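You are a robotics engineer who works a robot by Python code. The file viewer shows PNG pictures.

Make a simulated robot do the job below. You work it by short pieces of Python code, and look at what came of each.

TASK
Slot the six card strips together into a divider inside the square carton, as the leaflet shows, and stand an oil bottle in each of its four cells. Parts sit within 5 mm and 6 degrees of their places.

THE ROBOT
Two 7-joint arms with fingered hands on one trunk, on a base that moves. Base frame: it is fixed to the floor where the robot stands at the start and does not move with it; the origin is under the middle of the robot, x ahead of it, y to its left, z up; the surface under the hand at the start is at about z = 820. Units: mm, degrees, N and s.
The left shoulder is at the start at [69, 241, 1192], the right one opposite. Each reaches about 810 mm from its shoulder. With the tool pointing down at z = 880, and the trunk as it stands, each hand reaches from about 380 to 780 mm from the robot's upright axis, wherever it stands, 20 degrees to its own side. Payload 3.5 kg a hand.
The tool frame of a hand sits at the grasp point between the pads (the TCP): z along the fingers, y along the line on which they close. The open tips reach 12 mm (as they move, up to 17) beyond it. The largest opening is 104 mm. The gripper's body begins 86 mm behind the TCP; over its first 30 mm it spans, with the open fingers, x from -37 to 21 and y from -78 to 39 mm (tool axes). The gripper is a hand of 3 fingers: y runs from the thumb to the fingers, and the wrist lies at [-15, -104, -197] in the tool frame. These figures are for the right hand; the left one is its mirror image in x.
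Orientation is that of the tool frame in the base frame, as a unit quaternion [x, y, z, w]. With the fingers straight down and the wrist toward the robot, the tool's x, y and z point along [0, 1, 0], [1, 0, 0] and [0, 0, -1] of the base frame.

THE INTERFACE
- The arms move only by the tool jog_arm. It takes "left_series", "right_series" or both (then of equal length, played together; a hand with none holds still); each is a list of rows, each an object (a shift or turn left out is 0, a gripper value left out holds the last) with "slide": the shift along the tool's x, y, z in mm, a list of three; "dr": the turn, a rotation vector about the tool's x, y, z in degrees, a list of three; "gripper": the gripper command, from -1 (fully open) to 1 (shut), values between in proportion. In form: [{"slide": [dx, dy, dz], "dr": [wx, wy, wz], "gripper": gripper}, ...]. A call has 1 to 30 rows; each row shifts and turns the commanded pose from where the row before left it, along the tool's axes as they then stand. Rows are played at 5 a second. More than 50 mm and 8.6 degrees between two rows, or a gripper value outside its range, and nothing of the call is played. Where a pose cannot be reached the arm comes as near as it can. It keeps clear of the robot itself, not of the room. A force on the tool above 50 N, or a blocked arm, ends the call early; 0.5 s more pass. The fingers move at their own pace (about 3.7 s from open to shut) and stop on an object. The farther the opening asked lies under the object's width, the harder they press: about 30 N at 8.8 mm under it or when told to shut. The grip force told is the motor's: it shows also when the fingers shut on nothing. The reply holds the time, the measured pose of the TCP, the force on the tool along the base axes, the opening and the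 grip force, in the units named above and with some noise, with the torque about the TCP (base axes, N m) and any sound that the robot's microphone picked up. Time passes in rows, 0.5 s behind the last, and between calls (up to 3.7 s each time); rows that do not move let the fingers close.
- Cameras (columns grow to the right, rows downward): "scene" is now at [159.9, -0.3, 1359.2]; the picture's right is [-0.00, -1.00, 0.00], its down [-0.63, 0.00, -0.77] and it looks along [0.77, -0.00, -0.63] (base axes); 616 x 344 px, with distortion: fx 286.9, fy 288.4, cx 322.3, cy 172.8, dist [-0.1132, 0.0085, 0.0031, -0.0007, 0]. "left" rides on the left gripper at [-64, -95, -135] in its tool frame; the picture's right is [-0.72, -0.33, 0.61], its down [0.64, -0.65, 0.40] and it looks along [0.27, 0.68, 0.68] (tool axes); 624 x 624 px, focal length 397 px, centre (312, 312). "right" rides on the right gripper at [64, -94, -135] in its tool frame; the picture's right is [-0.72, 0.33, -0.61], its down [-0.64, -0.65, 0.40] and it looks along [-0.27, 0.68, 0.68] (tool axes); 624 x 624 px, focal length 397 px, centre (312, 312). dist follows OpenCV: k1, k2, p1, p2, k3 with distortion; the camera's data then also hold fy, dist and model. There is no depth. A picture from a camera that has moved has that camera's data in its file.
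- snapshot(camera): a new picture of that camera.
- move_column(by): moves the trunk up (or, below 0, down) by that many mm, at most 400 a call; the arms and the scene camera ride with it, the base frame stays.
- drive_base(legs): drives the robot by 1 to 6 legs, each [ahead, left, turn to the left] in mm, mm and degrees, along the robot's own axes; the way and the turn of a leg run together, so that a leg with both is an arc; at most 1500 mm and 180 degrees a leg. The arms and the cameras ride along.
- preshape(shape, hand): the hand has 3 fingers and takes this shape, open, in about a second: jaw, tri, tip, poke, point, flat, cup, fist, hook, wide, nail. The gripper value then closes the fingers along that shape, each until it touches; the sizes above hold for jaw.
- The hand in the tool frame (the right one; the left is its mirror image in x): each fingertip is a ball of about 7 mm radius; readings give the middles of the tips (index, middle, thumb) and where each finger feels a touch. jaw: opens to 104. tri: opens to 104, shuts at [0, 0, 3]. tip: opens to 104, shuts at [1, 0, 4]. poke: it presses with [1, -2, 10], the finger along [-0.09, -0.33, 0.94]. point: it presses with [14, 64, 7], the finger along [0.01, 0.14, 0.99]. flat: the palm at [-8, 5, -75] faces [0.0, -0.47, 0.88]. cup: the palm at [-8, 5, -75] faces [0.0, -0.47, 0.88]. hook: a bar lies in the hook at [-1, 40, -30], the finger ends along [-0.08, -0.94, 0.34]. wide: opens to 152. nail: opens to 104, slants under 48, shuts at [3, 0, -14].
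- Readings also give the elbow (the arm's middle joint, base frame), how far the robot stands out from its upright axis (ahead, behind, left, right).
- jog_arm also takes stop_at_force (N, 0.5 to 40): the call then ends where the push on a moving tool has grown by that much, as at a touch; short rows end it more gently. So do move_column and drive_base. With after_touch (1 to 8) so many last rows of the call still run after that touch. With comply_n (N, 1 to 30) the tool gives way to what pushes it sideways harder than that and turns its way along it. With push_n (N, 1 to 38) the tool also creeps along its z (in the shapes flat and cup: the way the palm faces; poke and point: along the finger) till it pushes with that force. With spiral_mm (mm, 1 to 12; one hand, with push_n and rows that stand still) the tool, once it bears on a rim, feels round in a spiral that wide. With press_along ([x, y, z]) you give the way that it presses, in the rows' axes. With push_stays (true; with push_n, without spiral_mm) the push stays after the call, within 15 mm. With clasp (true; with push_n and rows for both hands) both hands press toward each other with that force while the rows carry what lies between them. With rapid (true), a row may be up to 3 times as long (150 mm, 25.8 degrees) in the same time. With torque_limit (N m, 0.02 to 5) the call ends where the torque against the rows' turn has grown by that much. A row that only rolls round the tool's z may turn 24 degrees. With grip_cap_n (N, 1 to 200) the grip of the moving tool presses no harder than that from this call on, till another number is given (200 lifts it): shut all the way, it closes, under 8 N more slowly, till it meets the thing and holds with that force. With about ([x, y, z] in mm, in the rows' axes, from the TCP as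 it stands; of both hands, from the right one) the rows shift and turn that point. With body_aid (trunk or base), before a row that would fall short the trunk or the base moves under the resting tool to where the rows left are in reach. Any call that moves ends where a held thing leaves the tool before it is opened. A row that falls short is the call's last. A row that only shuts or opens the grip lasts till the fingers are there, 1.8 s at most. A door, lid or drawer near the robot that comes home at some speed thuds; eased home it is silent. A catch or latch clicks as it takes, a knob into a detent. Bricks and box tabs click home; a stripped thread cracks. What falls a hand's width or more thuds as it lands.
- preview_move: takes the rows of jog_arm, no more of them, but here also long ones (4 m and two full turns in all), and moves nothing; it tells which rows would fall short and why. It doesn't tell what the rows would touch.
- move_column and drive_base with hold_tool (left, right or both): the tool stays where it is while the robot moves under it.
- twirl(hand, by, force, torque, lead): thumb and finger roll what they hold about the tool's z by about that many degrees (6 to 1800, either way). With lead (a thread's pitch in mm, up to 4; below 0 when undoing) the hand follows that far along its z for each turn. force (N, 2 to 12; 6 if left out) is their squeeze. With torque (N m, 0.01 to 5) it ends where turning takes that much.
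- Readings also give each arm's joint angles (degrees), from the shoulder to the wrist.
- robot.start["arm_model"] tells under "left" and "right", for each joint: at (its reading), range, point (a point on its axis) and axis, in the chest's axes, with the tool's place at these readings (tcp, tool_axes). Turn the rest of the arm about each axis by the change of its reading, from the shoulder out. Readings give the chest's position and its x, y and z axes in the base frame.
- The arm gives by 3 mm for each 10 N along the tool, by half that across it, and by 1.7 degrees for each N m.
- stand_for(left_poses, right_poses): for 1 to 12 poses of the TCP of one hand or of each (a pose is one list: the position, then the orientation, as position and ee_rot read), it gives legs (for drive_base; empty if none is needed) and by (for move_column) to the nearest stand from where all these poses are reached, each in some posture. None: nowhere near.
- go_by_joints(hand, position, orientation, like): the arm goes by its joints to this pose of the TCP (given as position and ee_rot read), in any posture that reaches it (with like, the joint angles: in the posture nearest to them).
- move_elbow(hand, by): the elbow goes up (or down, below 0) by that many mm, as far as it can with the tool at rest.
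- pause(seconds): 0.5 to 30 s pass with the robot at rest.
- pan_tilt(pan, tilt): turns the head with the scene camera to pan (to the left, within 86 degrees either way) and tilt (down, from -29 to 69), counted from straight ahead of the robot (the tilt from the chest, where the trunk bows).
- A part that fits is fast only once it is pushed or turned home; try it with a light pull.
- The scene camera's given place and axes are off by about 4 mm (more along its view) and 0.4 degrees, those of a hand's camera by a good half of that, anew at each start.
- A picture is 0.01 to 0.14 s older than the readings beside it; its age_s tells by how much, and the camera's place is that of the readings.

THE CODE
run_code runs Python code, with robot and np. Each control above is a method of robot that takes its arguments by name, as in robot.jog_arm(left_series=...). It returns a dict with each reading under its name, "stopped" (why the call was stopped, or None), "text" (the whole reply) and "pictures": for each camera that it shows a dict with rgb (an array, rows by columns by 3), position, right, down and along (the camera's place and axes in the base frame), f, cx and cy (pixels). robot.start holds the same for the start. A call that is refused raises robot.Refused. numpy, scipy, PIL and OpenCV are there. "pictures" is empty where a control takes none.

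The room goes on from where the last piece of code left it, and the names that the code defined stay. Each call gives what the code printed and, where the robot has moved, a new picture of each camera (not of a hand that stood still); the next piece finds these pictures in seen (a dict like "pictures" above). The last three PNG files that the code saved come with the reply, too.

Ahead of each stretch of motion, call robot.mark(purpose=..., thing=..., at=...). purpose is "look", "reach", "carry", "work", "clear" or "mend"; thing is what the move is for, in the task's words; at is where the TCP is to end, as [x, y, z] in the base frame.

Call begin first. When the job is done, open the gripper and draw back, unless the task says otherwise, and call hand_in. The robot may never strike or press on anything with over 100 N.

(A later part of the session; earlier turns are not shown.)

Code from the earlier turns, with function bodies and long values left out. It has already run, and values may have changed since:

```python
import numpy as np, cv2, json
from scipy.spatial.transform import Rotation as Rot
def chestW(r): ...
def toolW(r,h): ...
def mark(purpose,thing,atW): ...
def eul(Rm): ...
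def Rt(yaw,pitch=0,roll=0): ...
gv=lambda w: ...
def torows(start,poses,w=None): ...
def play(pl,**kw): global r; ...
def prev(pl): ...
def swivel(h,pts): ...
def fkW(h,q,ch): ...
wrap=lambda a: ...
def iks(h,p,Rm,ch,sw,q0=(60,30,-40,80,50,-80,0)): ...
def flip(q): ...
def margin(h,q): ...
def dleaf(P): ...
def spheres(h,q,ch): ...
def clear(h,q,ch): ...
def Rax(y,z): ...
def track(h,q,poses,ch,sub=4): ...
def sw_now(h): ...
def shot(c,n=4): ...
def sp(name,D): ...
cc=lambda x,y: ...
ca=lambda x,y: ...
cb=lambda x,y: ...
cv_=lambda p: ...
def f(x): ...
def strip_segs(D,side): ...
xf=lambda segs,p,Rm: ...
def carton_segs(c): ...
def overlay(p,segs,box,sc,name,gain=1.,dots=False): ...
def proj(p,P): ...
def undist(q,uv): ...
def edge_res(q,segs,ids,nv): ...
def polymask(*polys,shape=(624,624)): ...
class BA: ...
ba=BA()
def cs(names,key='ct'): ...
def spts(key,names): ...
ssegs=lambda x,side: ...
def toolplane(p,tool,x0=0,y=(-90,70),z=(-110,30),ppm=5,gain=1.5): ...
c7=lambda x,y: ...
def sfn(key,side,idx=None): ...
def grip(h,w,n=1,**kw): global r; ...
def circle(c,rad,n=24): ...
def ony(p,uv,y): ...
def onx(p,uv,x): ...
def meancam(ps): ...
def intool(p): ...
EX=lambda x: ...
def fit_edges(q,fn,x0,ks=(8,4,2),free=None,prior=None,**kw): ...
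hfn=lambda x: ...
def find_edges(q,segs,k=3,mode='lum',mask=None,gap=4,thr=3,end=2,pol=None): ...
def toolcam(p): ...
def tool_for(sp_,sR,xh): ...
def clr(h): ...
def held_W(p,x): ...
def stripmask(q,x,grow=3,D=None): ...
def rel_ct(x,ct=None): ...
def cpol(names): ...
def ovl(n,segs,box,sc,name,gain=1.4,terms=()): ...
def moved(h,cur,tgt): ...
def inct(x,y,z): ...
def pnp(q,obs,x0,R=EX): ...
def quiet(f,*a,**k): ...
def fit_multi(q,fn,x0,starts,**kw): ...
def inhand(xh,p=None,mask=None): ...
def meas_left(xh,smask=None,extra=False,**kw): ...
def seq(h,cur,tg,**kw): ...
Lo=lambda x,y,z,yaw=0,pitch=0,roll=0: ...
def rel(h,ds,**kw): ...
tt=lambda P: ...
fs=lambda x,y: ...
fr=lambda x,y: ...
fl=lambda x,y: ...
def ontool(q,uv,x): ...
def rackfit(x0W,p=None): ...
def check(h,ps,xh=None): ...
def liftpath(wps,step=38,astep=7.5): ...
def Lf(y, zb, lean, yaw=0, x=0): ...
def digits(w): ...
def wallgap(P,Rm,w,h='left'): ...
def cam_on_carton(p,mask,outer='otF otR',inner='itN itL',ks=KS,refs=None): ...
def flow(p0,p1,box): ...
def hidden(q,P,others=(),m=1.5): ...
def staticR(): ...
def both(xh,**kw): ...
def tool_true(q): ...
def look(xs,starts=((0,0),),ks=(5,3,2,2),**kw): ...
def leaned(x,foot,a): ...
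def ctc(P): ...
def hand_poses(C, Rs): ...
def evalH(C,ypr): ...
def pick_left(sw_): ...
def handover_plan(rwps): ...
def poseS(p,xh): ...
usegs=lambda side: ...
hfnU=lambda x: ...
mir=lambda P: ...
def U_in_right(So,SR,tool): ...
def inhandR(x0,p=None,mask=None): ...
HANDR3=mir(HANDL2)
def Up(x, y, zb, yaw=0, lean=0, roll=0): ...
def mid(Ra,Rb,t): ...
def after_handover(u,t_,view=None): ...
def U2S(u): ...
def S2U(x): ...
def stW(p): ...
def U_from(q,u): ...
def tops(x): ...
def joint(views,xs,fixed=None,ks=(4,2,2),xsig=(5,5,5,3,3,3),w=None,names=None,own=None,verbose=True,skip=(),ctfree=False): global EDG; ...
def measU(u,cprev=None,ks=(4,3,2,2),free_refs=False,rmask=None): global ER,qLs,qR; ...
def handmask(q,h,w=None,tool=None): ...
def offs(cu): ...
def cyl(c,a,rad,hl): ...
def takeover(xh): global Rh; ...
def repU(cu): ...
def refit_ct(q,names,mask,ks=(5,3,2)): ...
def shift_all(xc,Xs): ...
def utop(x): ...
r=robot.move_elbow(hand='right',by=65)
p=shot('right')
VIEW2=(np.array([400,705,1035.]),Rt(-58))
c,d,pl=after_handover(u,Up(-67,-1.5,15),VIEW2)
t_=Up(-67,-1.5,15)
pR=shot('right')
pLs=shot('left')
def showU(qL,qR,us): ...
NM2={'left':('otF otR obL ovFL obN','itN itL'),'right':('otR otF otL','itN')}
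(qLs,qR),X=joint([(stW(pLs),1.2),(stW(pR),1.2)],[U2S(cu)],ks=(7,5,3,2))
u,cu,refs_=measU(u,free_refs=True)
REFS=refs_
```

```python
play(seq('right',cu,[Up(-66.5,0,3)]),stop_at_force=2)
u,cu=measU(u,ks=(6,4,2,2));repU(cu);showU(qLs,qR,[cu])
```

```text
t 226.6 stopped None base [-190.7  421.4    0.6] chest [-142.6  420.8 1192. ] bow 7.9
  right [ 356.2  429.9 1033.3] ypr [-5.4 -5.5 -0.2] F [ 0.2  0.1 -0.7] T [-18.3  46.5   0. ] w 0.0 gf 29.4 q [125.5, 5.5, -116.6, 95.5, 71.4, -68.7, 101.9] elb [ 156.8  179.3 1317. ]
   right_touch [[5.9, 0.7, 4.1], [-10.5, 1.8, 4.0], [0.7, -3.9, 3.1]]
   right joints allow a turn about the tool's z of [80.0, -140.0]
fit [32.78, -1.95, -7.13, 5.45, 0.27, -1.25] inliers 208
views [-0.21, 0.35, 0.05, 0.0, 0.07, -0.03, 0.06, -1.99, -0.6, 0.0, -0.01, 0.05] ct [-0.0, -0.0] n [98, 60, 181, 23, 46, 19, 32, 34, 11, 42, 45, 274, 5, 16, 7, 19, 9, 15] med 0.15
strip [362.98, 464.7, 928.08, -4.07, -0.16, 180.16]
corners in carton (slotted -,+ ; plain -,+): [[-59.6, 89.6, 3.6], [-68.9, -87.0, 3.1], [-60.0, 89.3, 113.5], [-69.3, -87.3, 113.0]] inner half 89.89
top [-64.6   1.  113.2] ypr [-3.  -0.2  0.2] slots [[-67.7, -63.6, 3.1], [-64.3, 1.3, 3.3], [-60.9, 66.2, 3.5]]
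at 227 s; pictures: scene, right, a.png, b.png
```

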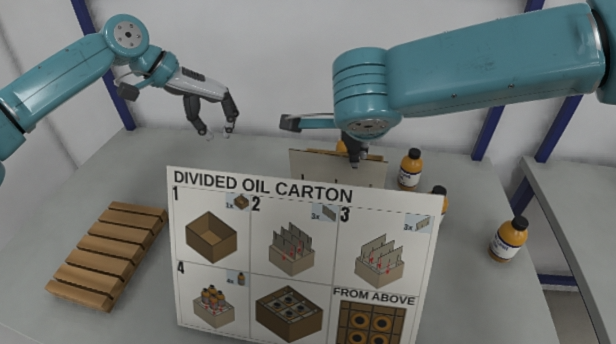

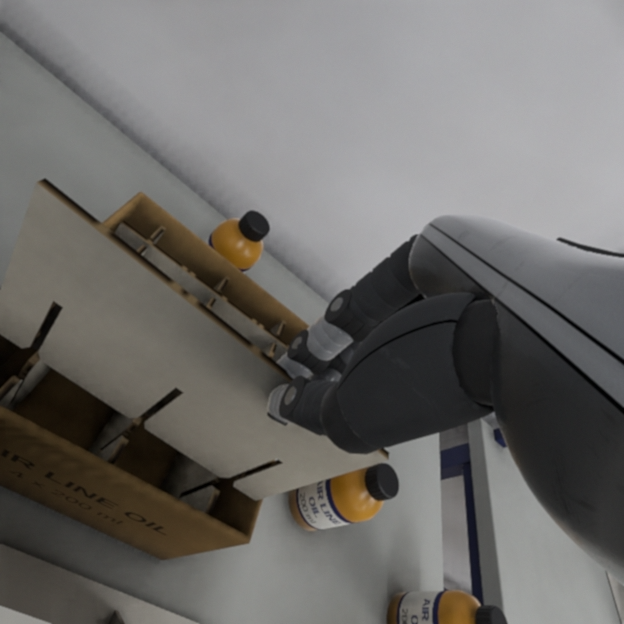

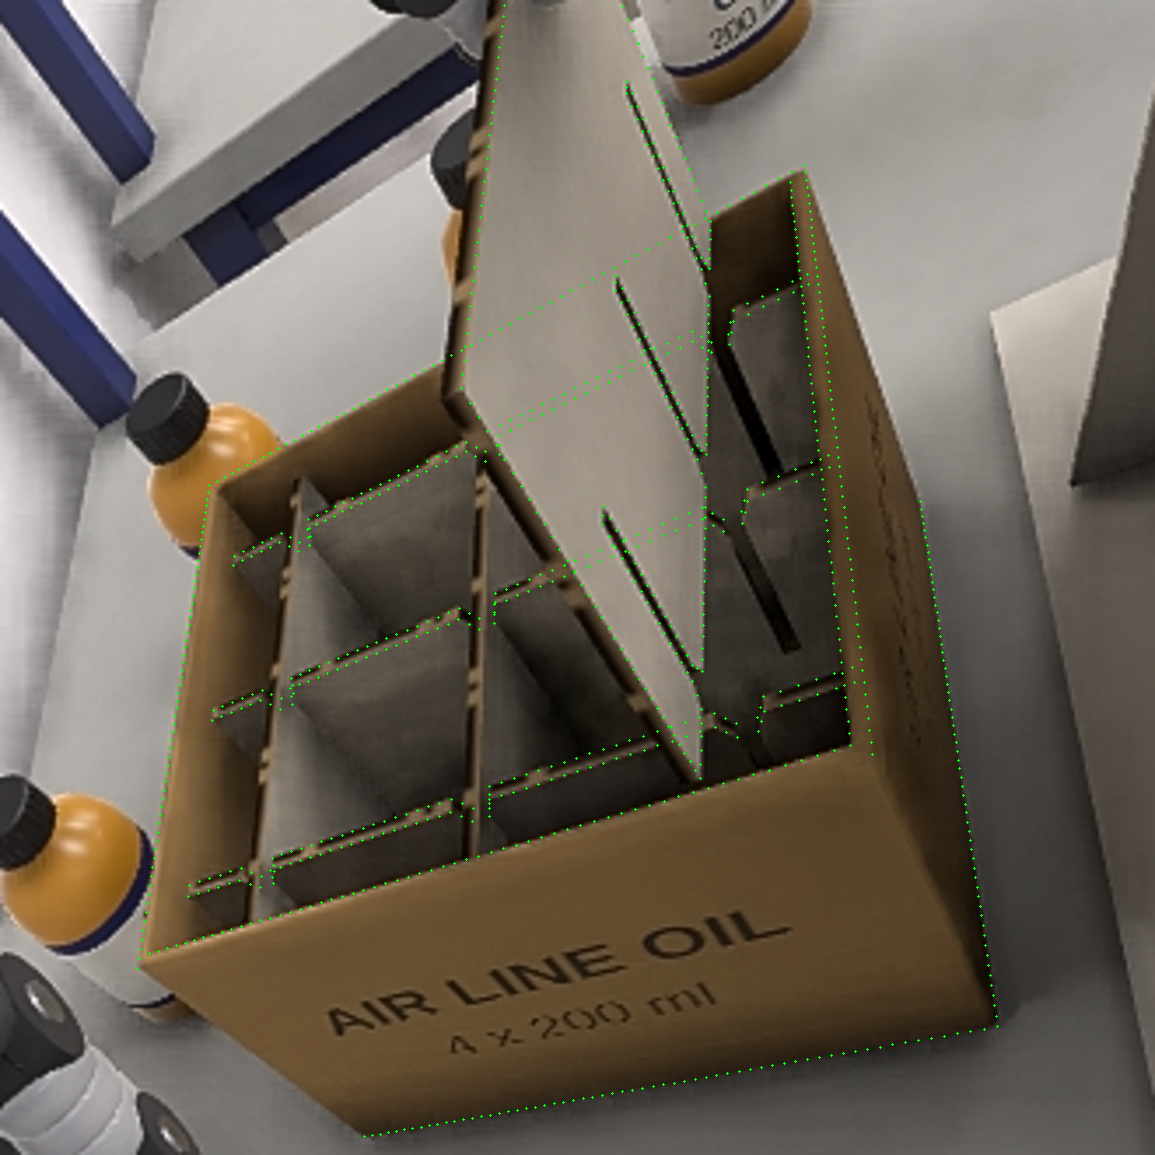

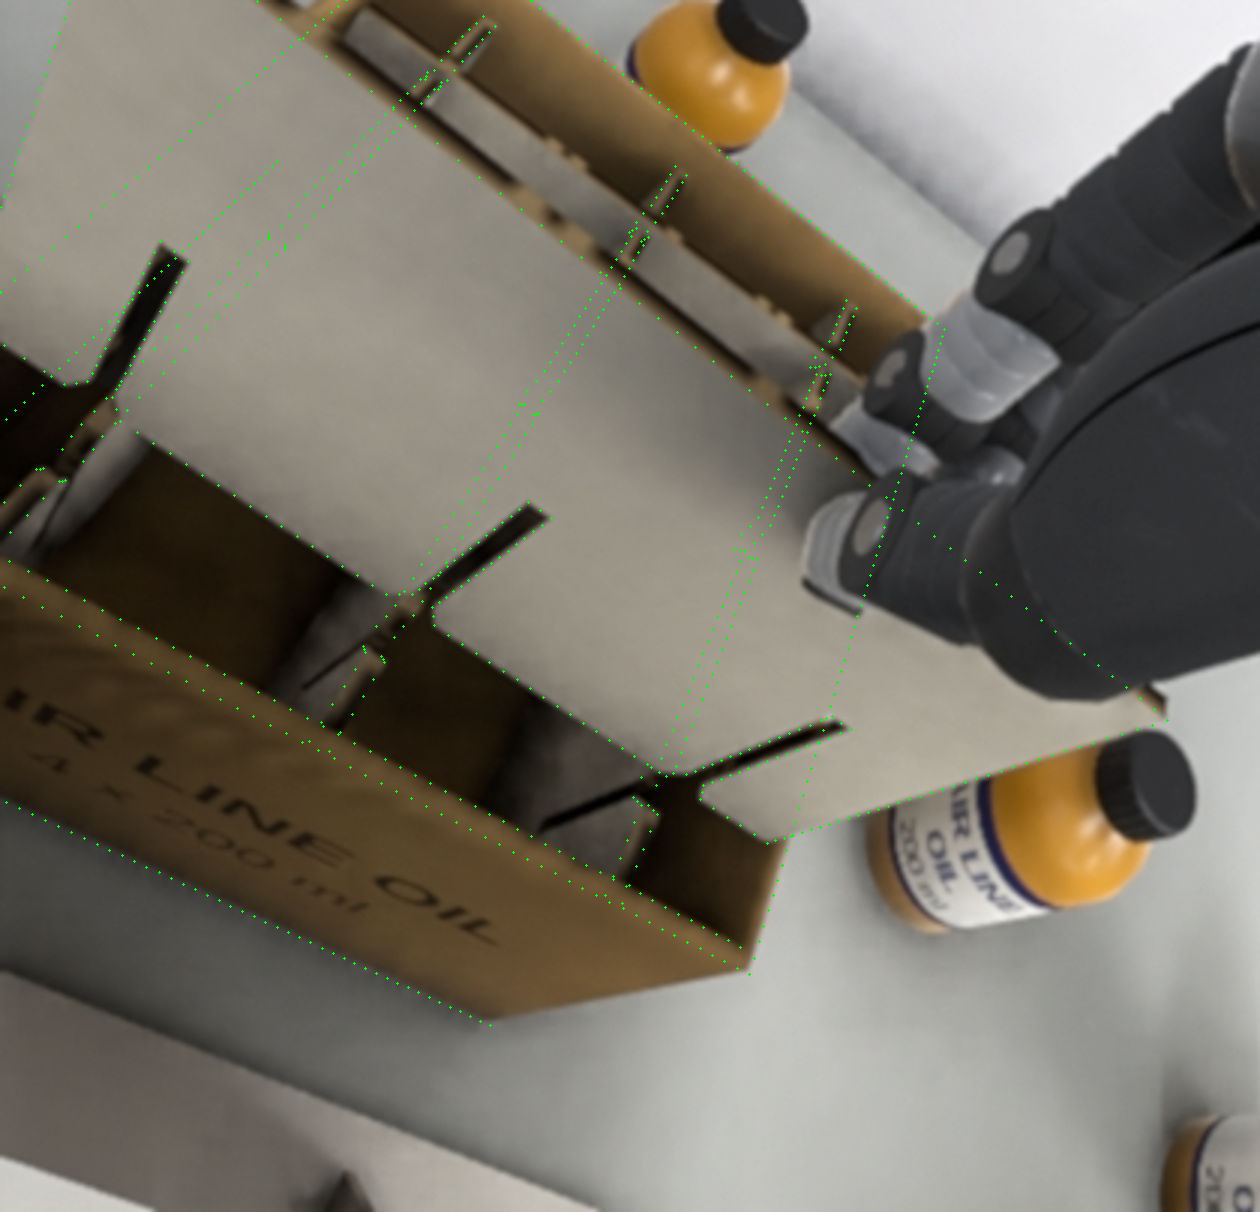

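```python
play(seq('right',cu,[Up(-66.5,-.2,2,-.3),Up(-66.5,-.2,-6,-.3)]),stop_at_force=2)
u,cu=measU(u,ks=(6,4,2,2));repU(cu);showU(qLs,qR,[cu])
```

```text
t 227.9 stopped stopped in row 2 (right hand): the force on the tool changed by as much as was asked; the commanded pose now lies on the row's line, as far along as the tool got base [-190.7  421.4    0.6] chest [-142.5  420.7 1191.9] bow 7.9
  right [ 356.2  430.1 1027. ] ypr [-2.9 -5.6 -0.7] F [0.7 0.2 0.8] T [-60.3 -21.6   0. ] w 0.0 gf 30.3 q [124.9, 6.2, -116.9, 96.6, 69.8, -67.4, 100.5] elb [ 154.4  173.7 1317.6]
   right_touch [[7.0, 1.0, 4.2], [-10.4, 2.4, 3.2], [0.7, -2.5, 3.2]]
   right joints allow a turn about the tool's z of [90.0, -140.0]
   stopped in row 2 (right hand) the force on the tool changed by as much as was asked; the commanded pose now lies on the row's line, as far along as the tool got
fit [33.16, -1.68, -5.46, 5.4, -2.49, -0.85] inliers 213
views [-1.85, 1.31, 0.04, 0.09, 0.14, 0.12, 0.29, 0.43, -0.37, -0.03, 0.02, -0.04] ct [0.0, -0.0] n [100, 60, 167, 25, 47, 18, 44, 35, 7, 42, 47, 267, 8, 16, 5, 19, 13, 18] med 0.15
strip [361.4, 458.84, 920.31, -2.2, -0.3, 176.94]
corners in carton (slotted -,+ ; plain -,+): [[-64.0, 83.7, -9.1], [-67.6, -92.8, 0.3], [-64.4, 89.5, 100.6], [-68.0, -87.0, 110.0]] inner half 89.89
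top [-66.2   1.3 105.3] ypr [-1.1 -0.3 -3.1] slots [[-67.1, -69.5, -1.0], [-65.8, -4.6, -4.4], [-64.5, 60.3, -7.9]]
at 228 s; pictures: scene, right, a.png, b.png
```

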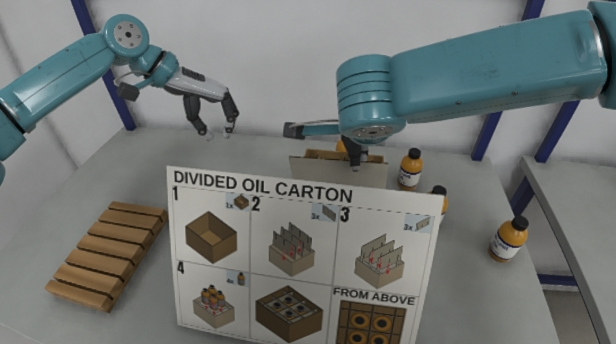

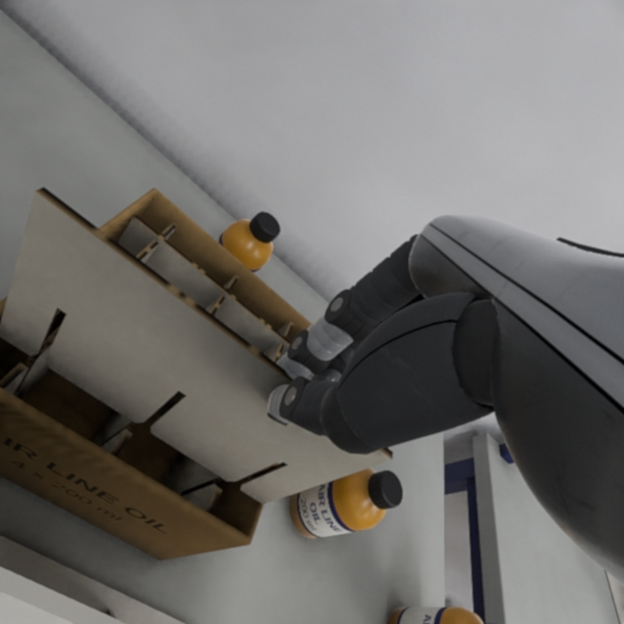

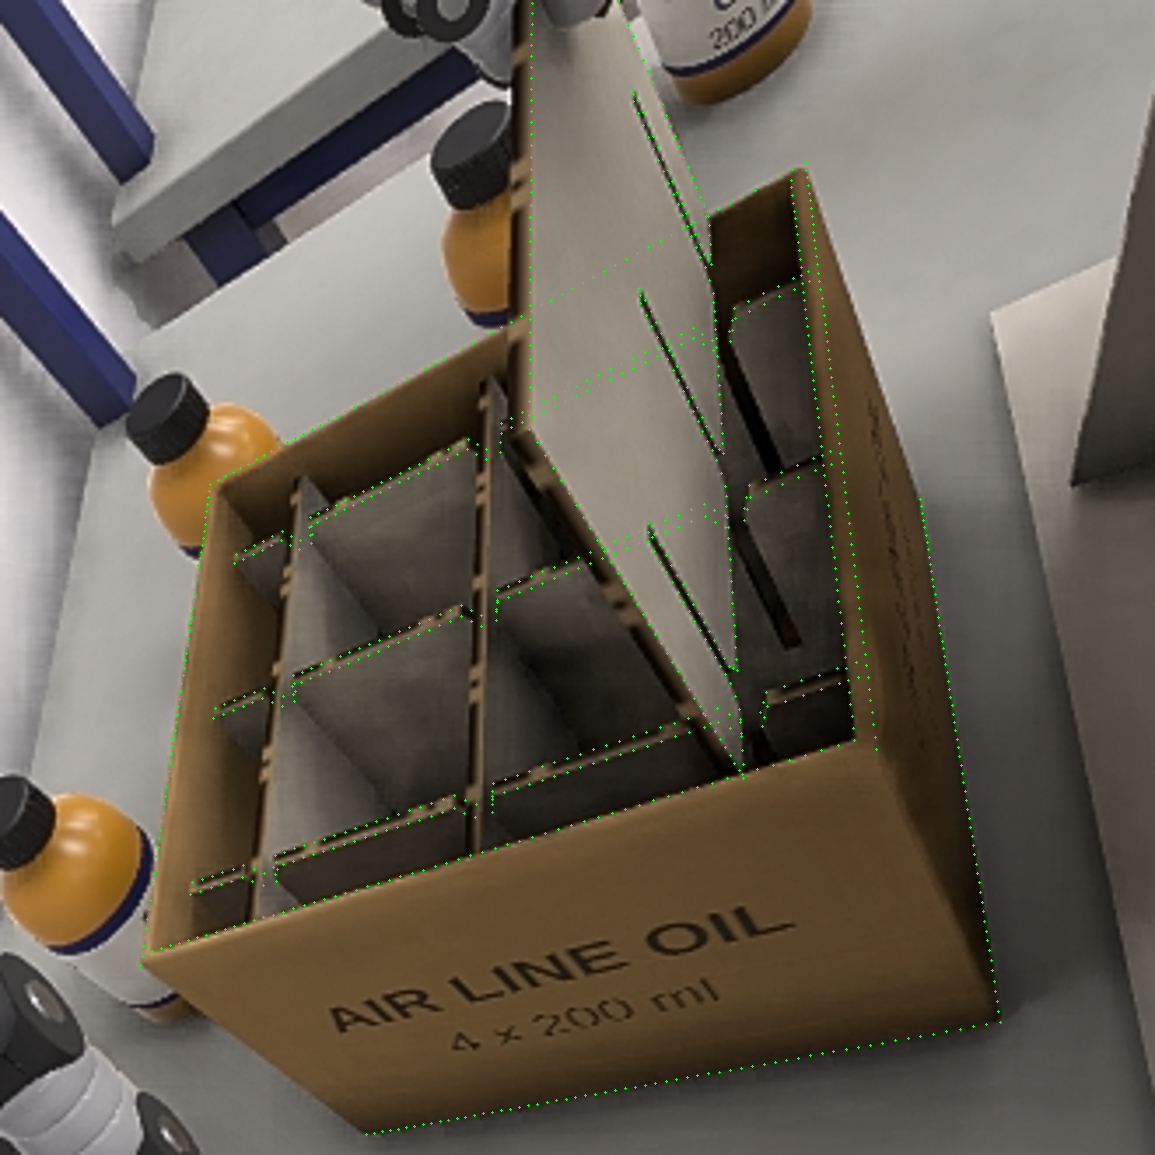

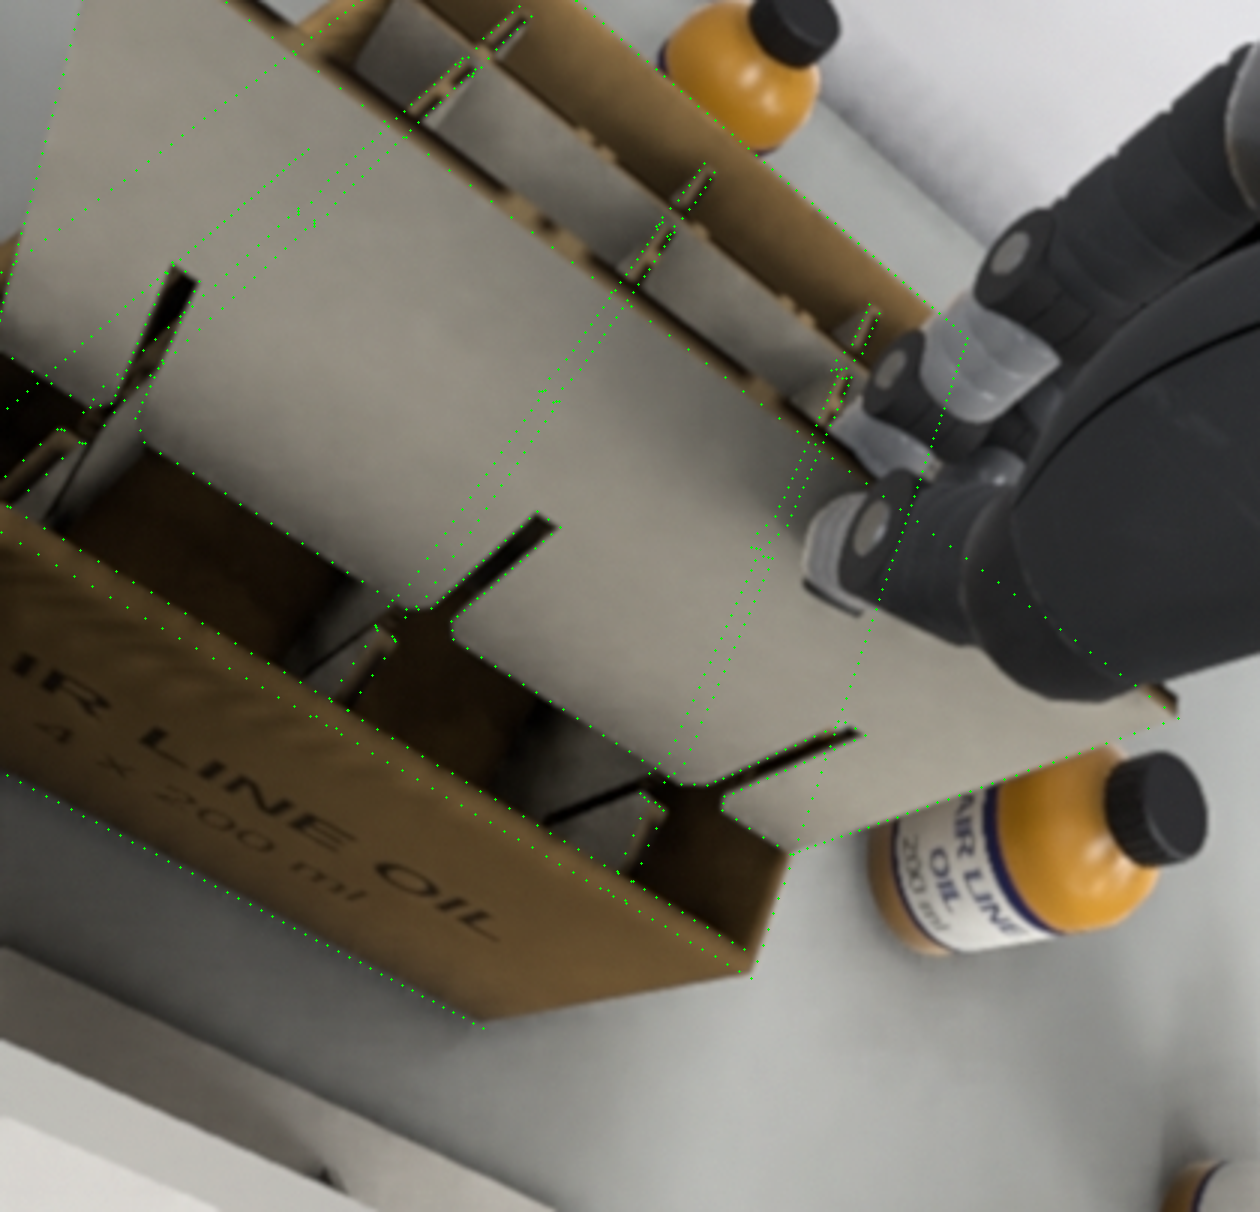

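```python
t1=Up(-66.5,.6,-1.2,0,0,-2);mark('mend','card strip',moved('right',cu,t1)[0])
play(seq('right',cu,[Up(-66,-3,-2,-.7,0,-2.7),t1]),stop_at_force=2.5)
u,cu=measU(u,ks=(6,4,2,2));repU(cu);showU(qLs,qR,[cu])
```

```text
t 228.7 stopped None base [-190.7  421.4    0.6] chest [-142.4  420.6 1191.9] bow 7.9
  right [ 356.9  431.9 1030.1] ypr [-1.7 -5.1  0.3] F [ 0.3 -1.1 -0.6] T [-44.5   3.9 -20. ] w 0.0 gf 30.4 q [124.8, 7.3, -116.3, 96.7, 69.9, -66.0, 99.2] elb [ 158.4  168.8 1313.4]
   right_touch [[7.7, 1.0, 3.8], [-12.0, 2.3, 2.4], [0.8, -2.5, 3.8]]
   right joints allow a turn about the tool's z of [90.0, -140.0]
fit [32.81, -1.91, -6.19, 5.37, -1.11, -1.17] inliers 227
views [0.03, -0.12, 0.31, 0.02, 0.01, 0.01, 0.02, 0.3, 0.46, -0.05, -0.02, 0.14] ct [-0.0, -0.0] n [101, 60, 174, 28, 47, 18, 44, 35, 7, 43, 46, 266, 7, 19, 2, 16, 13, 18] med 0.14
strip [360.41, 464.77, 923.99, -0.56, 0.2, 179.39]
corners in carton (slotted -,+ ; plain -,+): [[-67.6, 89.7, -1.7], [-66.1, -87.1, 0.2], [-67.3, 90.9, 108.2], [-65.7, -85.9, 110.1]] inner half 89.89
top [-66.5   2.5 109.1] ypr [ 0.5  0.2 -0.6] slots [[-66.3, -63.7, -0.1], [-66.9, 1.3, -0.8], [-67.4, 66.3, -1.4]]
at 229 s; pictures: scene, a.png, b.png
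```

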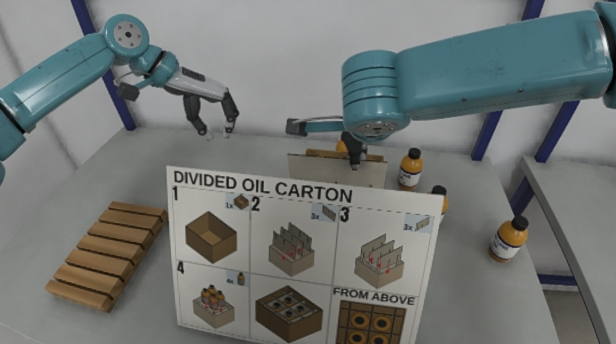

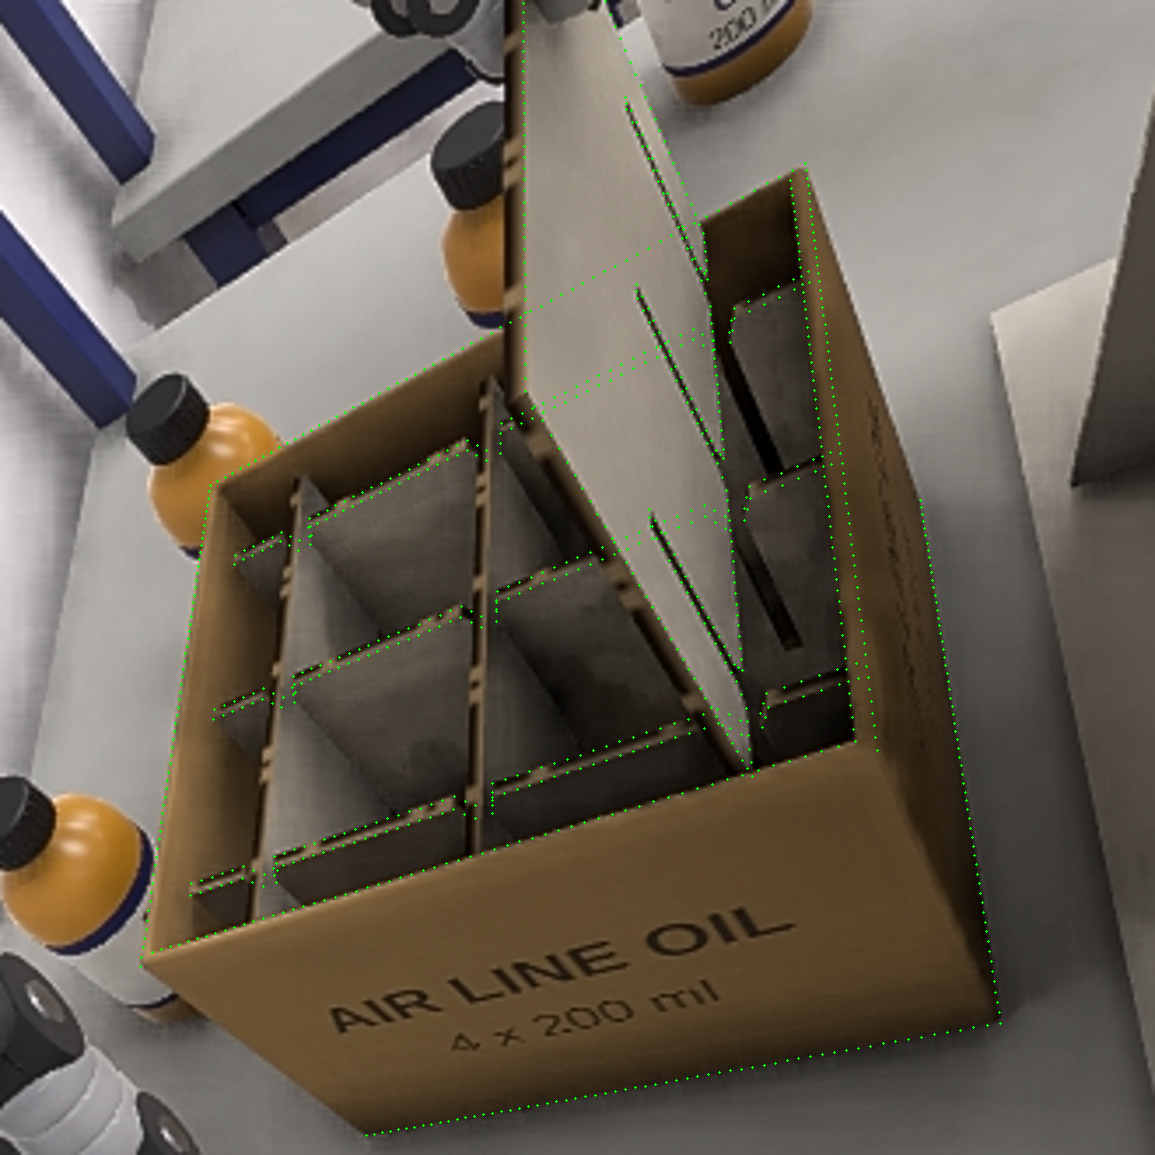

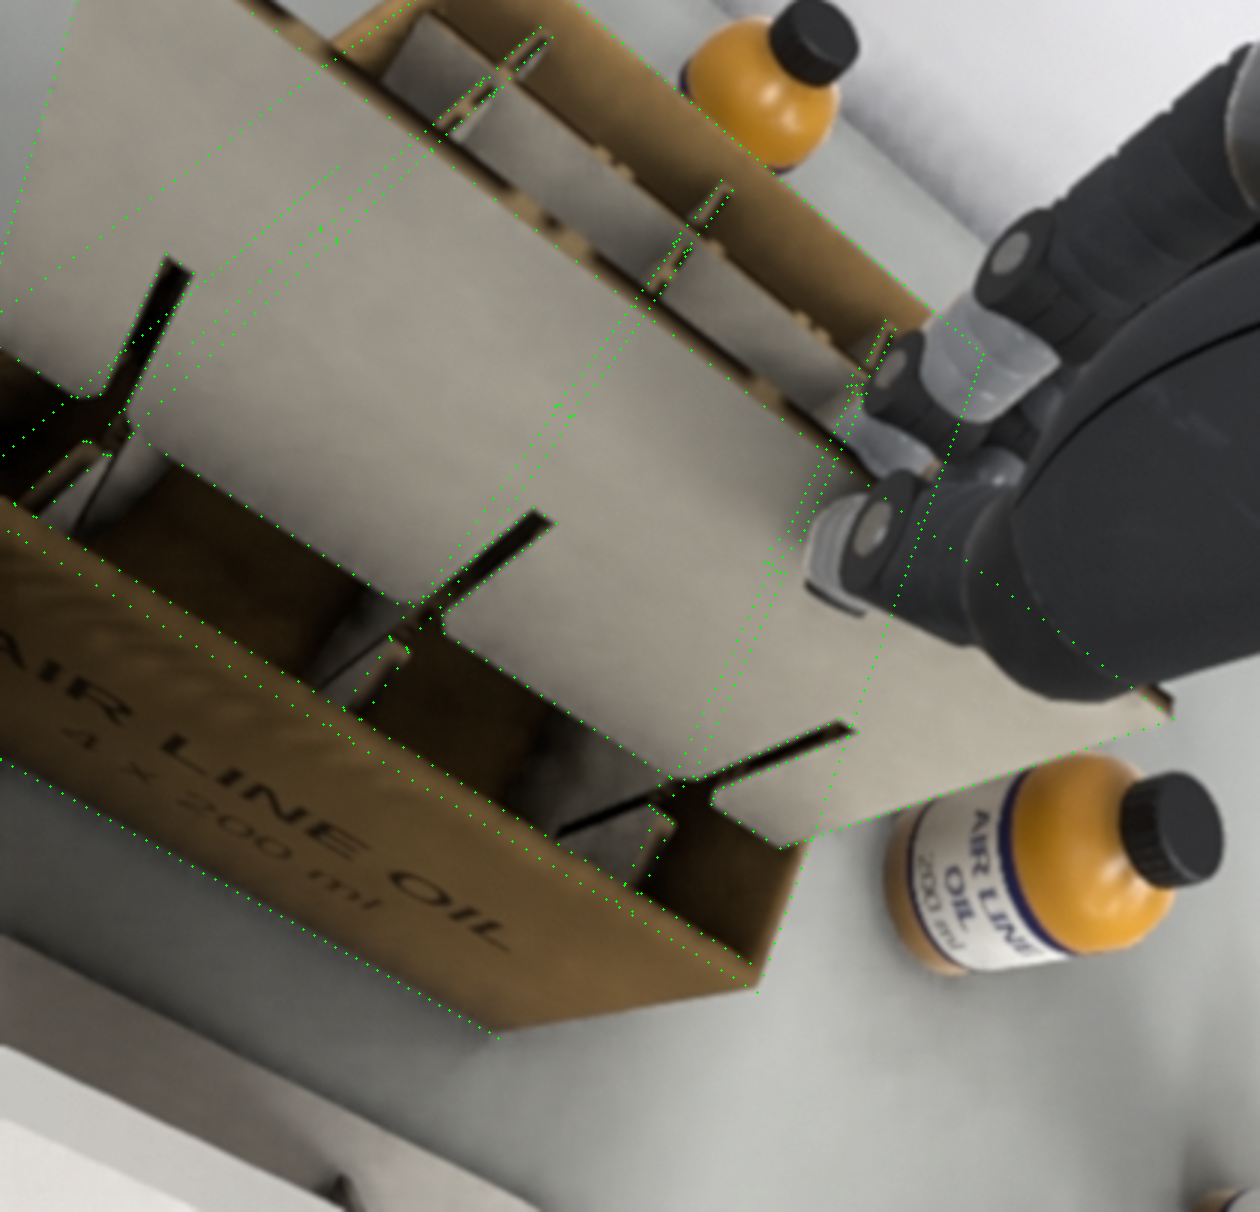

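```python
mark('work','card strip',moved('right',cu,Up(-66.5,.3,-95))[0])
play(seq('right',cu,[Up(-66.6,1.1,-4,0,0,-.4),Up(-66.5,.7,-9,0,0,-.2)]+[Up(-66.5,.4,z) for z in(-15,-22,-30,-40)]),stop_at_force=2)
u,cu=measU(u,ks=(6,4,2,2));repU(cu);showU(qLs,qR,[cu]);clr('right')
```

```text
t 230.8 stopped None base [-190.7  421.4    0.6] chest [-142.2  420.7 1191.6] bow 8.0
  right [355.8 428.6 990.1] ypr [-2.2 -5.   0.8] F [ 0.2 -0.4  0.1] T [-11.8  19.   20. ] w 0.0 gf 29.9 q [118.2, 7.8, -115.8, 97.4, 62.8, -67.5, 102.7] elb [ 170.   167.7 1284.7]
   right_touch [[6.3, 0.8, 3.7], [-11.4, 2.5, 2.8], [0.3, -3.2, 3.0]]
   right joints allow a turn about the tool's z of [90.0, -50.0]
fit [32.43, -2.33, -6.83, 5.34, -0.4, -1.87] inliers 195
views [0.07, -1.92, 0.1, -0.23, -0.03, -0.05, 1.17, -0.29, 0.83, 0.21, -0.34, -0.0] ct [-0.0, 0.0] n [106, 61, 103, 27, 34, 26, 36, 36, 5, 48, 56, 225, 21, 10, 5, 8, 23, 11] med 0.22
strip [359.91, 463.89, 884.89, -0.12, 0.41, 180.65]
corners in carton (slotted -,+ ; plain -,+): [[-68.8, 88.8, -38.9], [-65.9, -88.0, -40.9], [-68.0, 87.6, 71.0], [-65.1, -89.2, 69.0]] inner half 89.89
top [-66.5  -0.8  70. ] ypr [0.9 0.4 0.7] slots [[-66.3, -64.6, -40.6], [-67.3, 0.4, -39.9], [-68.4, 65.4, -39.1]]
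right swivel 120.1 {'upper': 217, 'fore': 67, 'wrist': 64, 'hand': 19, 'cam': 31, 'fing': 20}
at 231 s; pictures: scene, right, a.png, b.png
```

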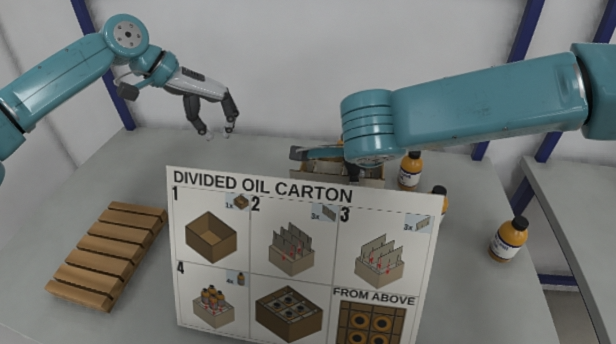

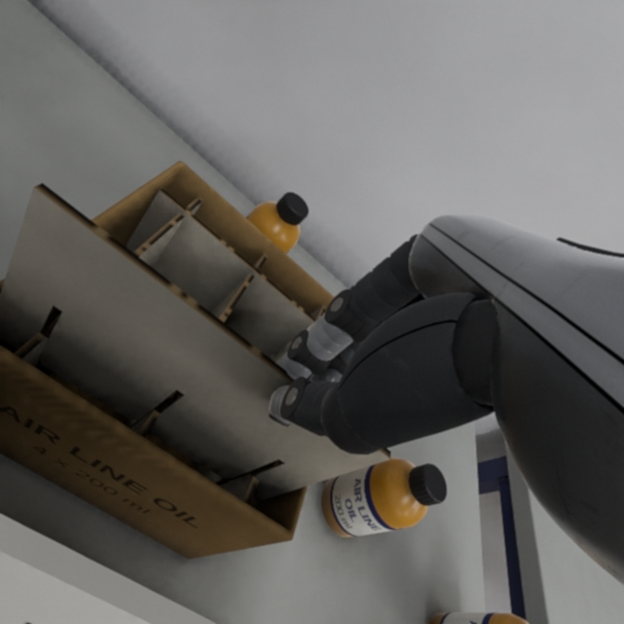

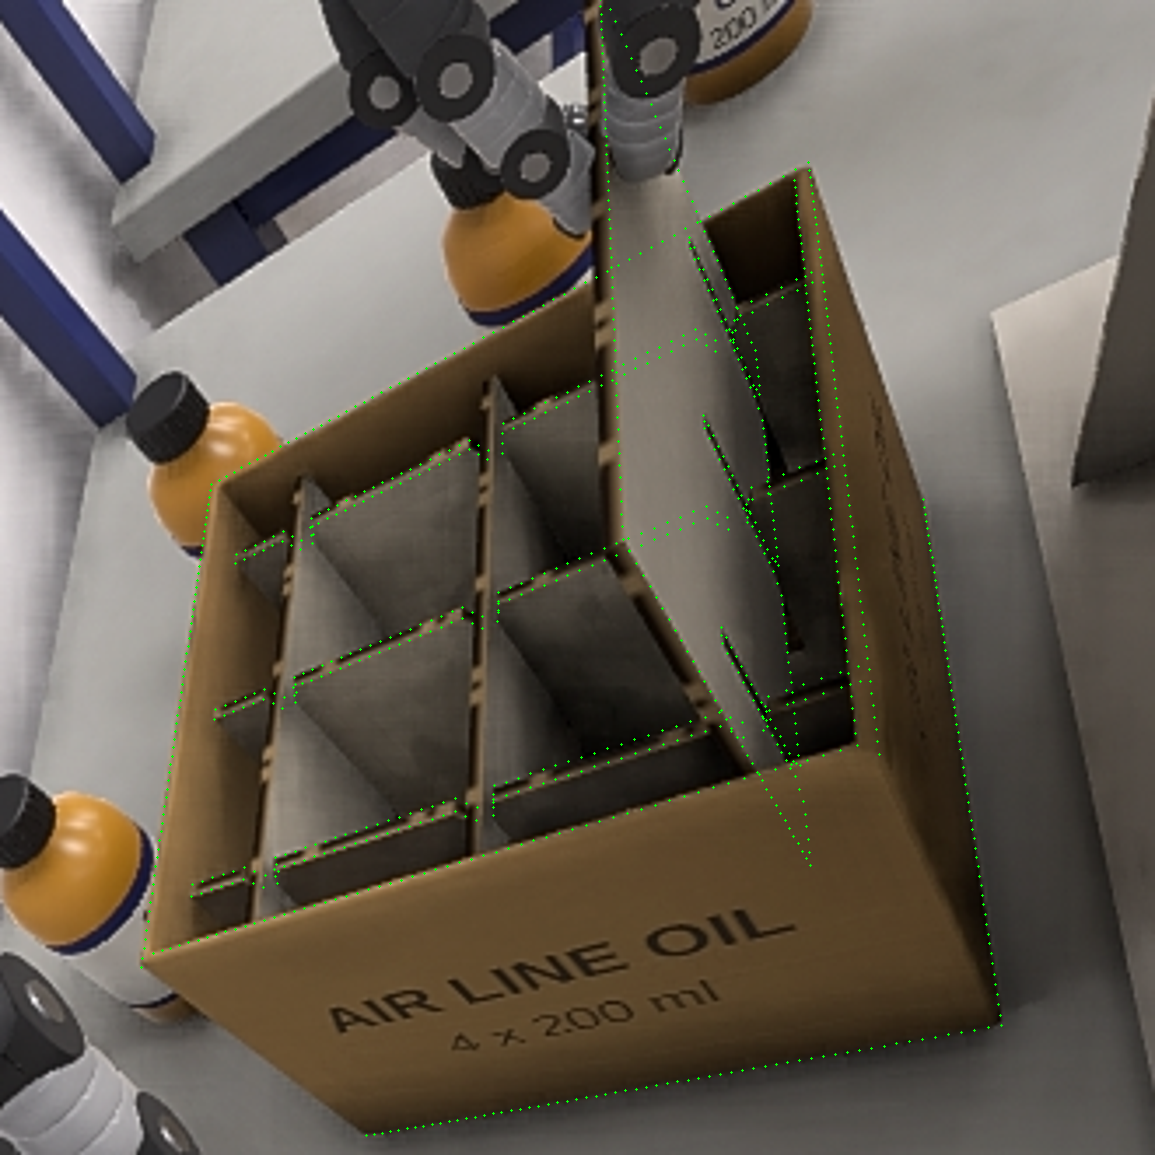

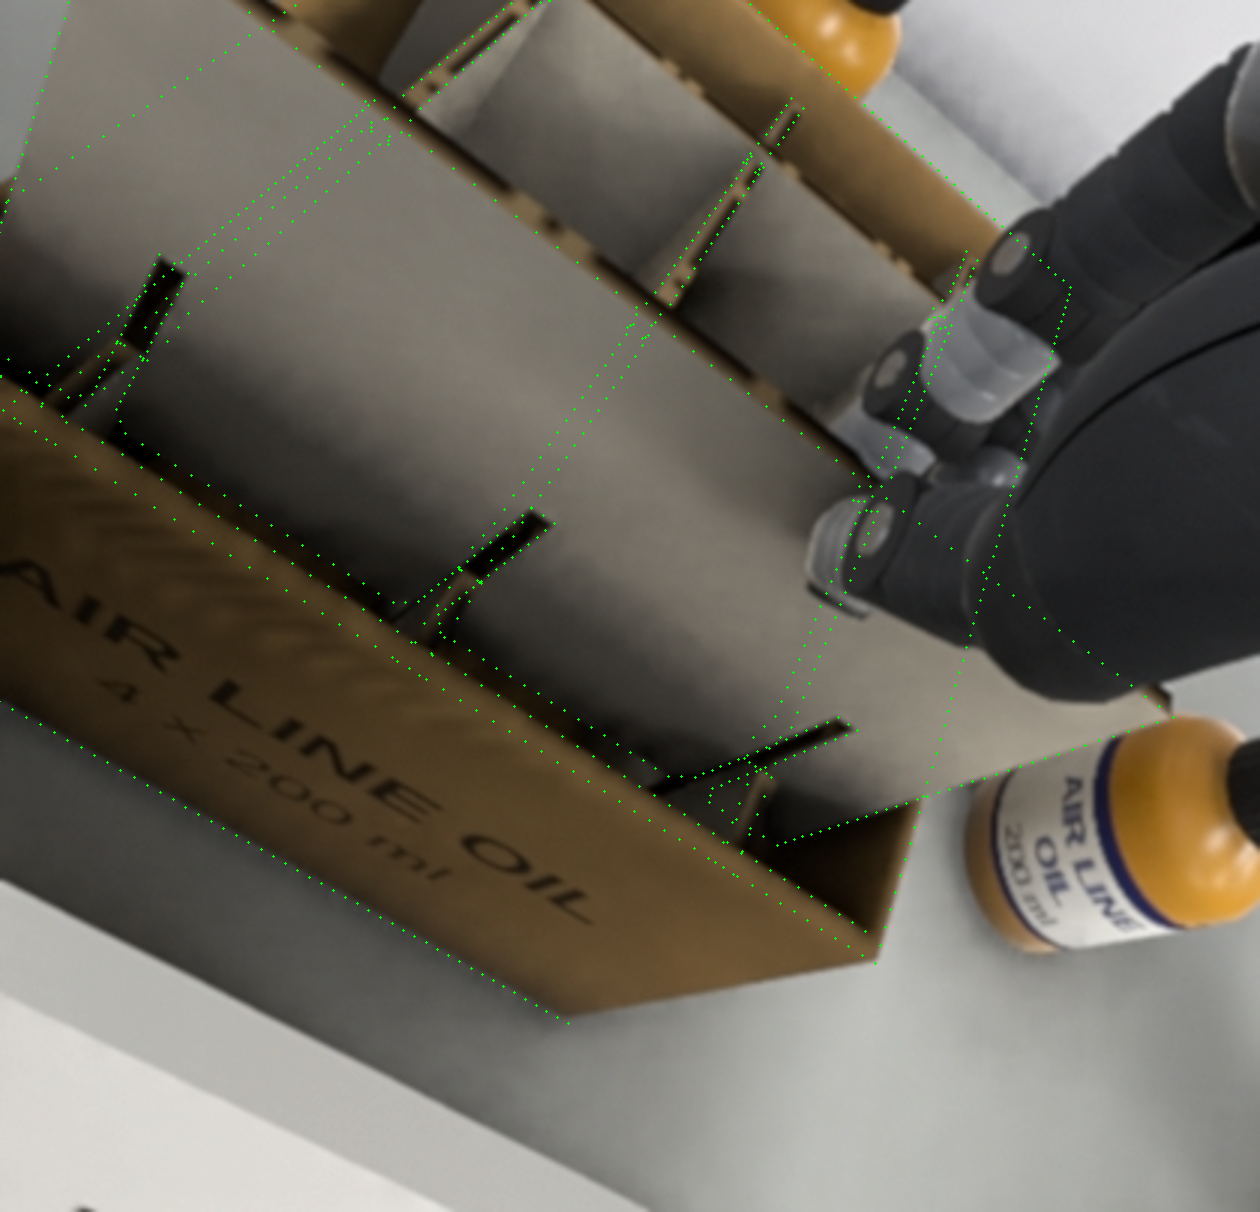

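```python
print(r['right_fingertips'])
def tipped(cu,tgt,a):
    P,Rm=moved('right',cu,tgt);pv=P+Rm@[0,-1.3,3.2];ax=Rt(*tgt[3:])[:,0];D=Rot.from_rotvec(np.radians(a)*ax).as_matrix()
    return pv+D@(P-pv),D@Rm
for z in(-45,-55,-70,-85,-100):
    for a in(0,5,10,14,18):
        P,Rm=tipped(cu,Up(-66.5,.2,z),a);q=track('right',r['right_joint angles'],[(P,Rm)],chestW(r))[0]
        print(z,a,P.round(0),eul(Rm).round(0),clear('right',q,chestW(r)),int(margin('right',q)),[wallgap(P,Rm,w,'right')['th'][0] for w in(0,12)])
```

```text
[[6.8, 5.1, 4.8], [-11.1, 5.9, 3.2], [0.2, -6.7, 3.1]]
-45 0 [355. 430. 985.] [-3. -5.  0.] {'upper': 214, 'fore': 63, 'wrist': 60, 'hand': 16, 'cam': 26, 'fing': 20} 30 [50.6, 49.2]
-45 5 [356. 430. 985.] [-3. -0.  0.] {'upper': 212, 'fore': 70, 'wrist': 65, 'hand': 26, 'cam': 34, 'fing': 27} 30 [51.2, 50.3]
-45 10 [356. 430. 985.] [-3.  5. -0.] {'upper': 208, 'fore': 78, 'wrist': 73, 'hand': 37, 'cam': 43, 'fing': 35} 30 [51.8, 51.4]
-45 14 [356. 430. 985.] [-3.  9. -0.] {'upper': 203, 'fore': 85, 'wrist': 79, 'hand': 46, 'cam': 51, 'fing': 42} 29 [52.2, 52.3]
-45 18 [356. 430. 985.] [-3. 13. -0.] {'upper': 197, 'fore': 93, 'wrist': 87, 'hand': 54, 'cam': 60, 'fing': 49} 29 [52.7, 53.1]
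-55 0 [355. 430. 975.] [-3. -5.  0.] {'upper': 208, 'fore': 53, 'wrist': 51, 'hand': 8, 'cam': 16, 'fing': 21} 29 [40.9, 39.3]
-55 5 [356. 430. 975.] [-3. -0.  0.] {'upper': 206, 'fore': 60, 'wrist': 56, 'hand': 20, 'cam': 24, 'fing': 28} 29 [41.4, 40.4]
-55 10 [356. 430. 975.] [-3.  5. -0.] {'upper': 203, 'fore': 68, 'wrist': 63, 'hand': 32, 'cam': 33, 'fing': 35} 29 [42.0, 41.4]
-55 14 [356. 430. 975.] [-3.  9. -0.] {'upper': 198, 'fore': 75, 'wrist': 70, 'hand': 41, 'cam': 42, 'fing': 42} 29 [42.4, 42.3]
-55 18 [356. 430. 975.] [-3. 13. -0.] {'upper': 192, 'fore': 83, 'wrist': 77, 'hand': 50, 'cam': 51, 'fing': 48} 28 [42.9, 43.2]
-70 0 [355. 430. 960.] [-3. -5.  0.] {'upper': 199, 'fore': 39, 'wrist': 37, 'hand': -1, 'cam': 2, 'fing': 28} 28 [26.4, 24.4]
-70 5 [356. 430. 960.] [-3. -0.  0.] {'upper': 198, 'fore': 45, 'wrist': 41, 'hand': 11, 'cam': 9, 'fing': 32} 29 [27.0, 25.5]
-70 10 [356. 430. 960.] [-3.  5. -0.] {'upper': 195, 'fore': 53, 'wrist': 48, 'hand': 23, 'cam': 19, 'fing': 38} 29 [27.5, 26.6]
-70 14 [356. 430. 960.] [-3.  9. -0.] {'upper': 190, 'fore': 61, 'wrist': 55, 'hand': 33, 'cam': 29, 'fing': 43} 29 [28.0, 27.4]
-70 18 [356. 430. 960.] [-3. 13. -0.] {'upper': 185, 'fore': 69, 'wrist': 62, 'hand': 43, 'cam': 39, 'fing': 50} 28 [28.4, 28.3]
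-85 0 [355. 430. 945.] [-3. -5.  0.] {'upper': 190, 'fore': 25, 'wrist': 24, 'hand': -12, 'cam': -10, 'fing': 36} 27 [12.9, 9.8]
-85 5 [356. 430. 945.] [-3. -0.  0.] {'upper': 190, 'fore': 30, 'wrist': 27, 'hand': 1, 'cam': -5, 'fing': 40} 29 [13.4, 10.8]
-85 10 [356. 430. 945.] [-3.  5. -0.] {'upper': 187, 'fore': 38, 'wrist': 33, 'hand': 15, 'cam': 7, 'fing': 44} 29 [13.9, 11.9]
-85 14 [356. 430. 945.] [-3.  9. -0.] {'upper': 183, 'fore': 46, 'wrist': 40, 'hand': 26, 'cam': 17, 'fing': 49} 28 [14.3, 12.7]
-85 18 [356. 430. 945.] [-3. 13. -0.] {'upper': 177, 'fore': 55, 'wrist': 48, 'hand': 37, 'cam': 28, 'fing': 54} 28 [14.7, 13.6]
-100 0 [355. 430. 930.] [-3. -5.  0.] {'upper': 181, 'fore': 11, 'wrist': 13, 'hand': -22, 'cam': -17, 'fing': 43} 26 [3.3, -2.1]
-100 5 [356. 430. 930.] [-3. -0.  0.] {'upper': 181, 'fore': 15, 'wrist': 13, 'hand': -7, 'cam': -16, 'fing': 47} 28 [3.8, -1.6]
-100 10 [356. 430. 930.] [-3.  5. -0.] {'upper': 178, 'fore': 23, 'wrist': 18, 'hand': 6, 'cam': -3, 'fing': 52} 28 [4.2, -1.1]
-100 14 [356. 430. 930.] [-3.  9. -0.] {'upper': 175, 'fore': 32, 'wrist': 25, 'hand': 18, 'cam': 8, 'fing': 56} 28 [4.5, -0.4]
-100 18 [356. 430. 930.] [-3. 13. -0.] {'upper': 169, 'fore': 41, 'wrist': 34, 'hand': 30, 'cam': 20, 'fing': 61} 27 [4.7, 0.3]
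at 231 s; pictures: none, as the robot has not moved
```

```python
ps=[tipped(cu,Up(-66.5,.2,z),a) for z,a in((-41,0),(-43,3),(-46,6),(-50,9),(-55,12))]
play({'right_series':torows(toolW(r,'right'),ps)},stop_at_force=2.5,grip_cap_n=7)
clr('right');print(r['right_fingertips'])
ql=dict(qLs);ql['rgb']=shot('left')['rgb']
S=cs('otF otR itN otN itL obL obN')(ba.v)+[s_ for x in REFS[:3] for s_ in tops(x)]+list(ssegs(U2S(Up(-66.5,.2,-55)),-1))
ovl(ql,S,(270,0,600,330),3.5,'a.png',1.3)
```

```text
t 232.4 stopped stopped in row 5 (right hand): the force on the tool changed by as much as was asked; the commanded pose now lies on the row's line, as far along as the tool got base [-190.8  421.4    0.6] chest [-142.2  420.7 1191.6] bow 8.0
  right [357.1 430.9 981.2] ypr [-3.3  3.5  0.3] F [-0.6  0.   0. ] T [-22.3   2.  -20. ] w 0.0 gf 7.2 q [115.5, 7.2, -113.2, 89.5, 72.7, -67.3, 92.5] elb [ 170.   169.5 1270.7]
   right_touch [[5.6, -0.6, 5.2], [-12.4, 2.1, 4.3], [0.7, -3.9, 3.8]]
   right joints allow a turn about the tool's z of [70.0, -120.0]
   stopped in row 5 (right hand) the force on the tool changed by as much as was asked; the commanded pose now lies on the row's line, as far along as the tool got
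right swivel 117.0 {'upper': 204, 'fore': 71, 'wrist': 66, 'hand': 32, 'cam': 37, 'fing': 33}
[[6.6, 4.1, 4.8], [-10.5, 7.5, 3.9], [-0.4, -9.0, 4.1]]
at 232 s; pictures: scene, right, a.png
```

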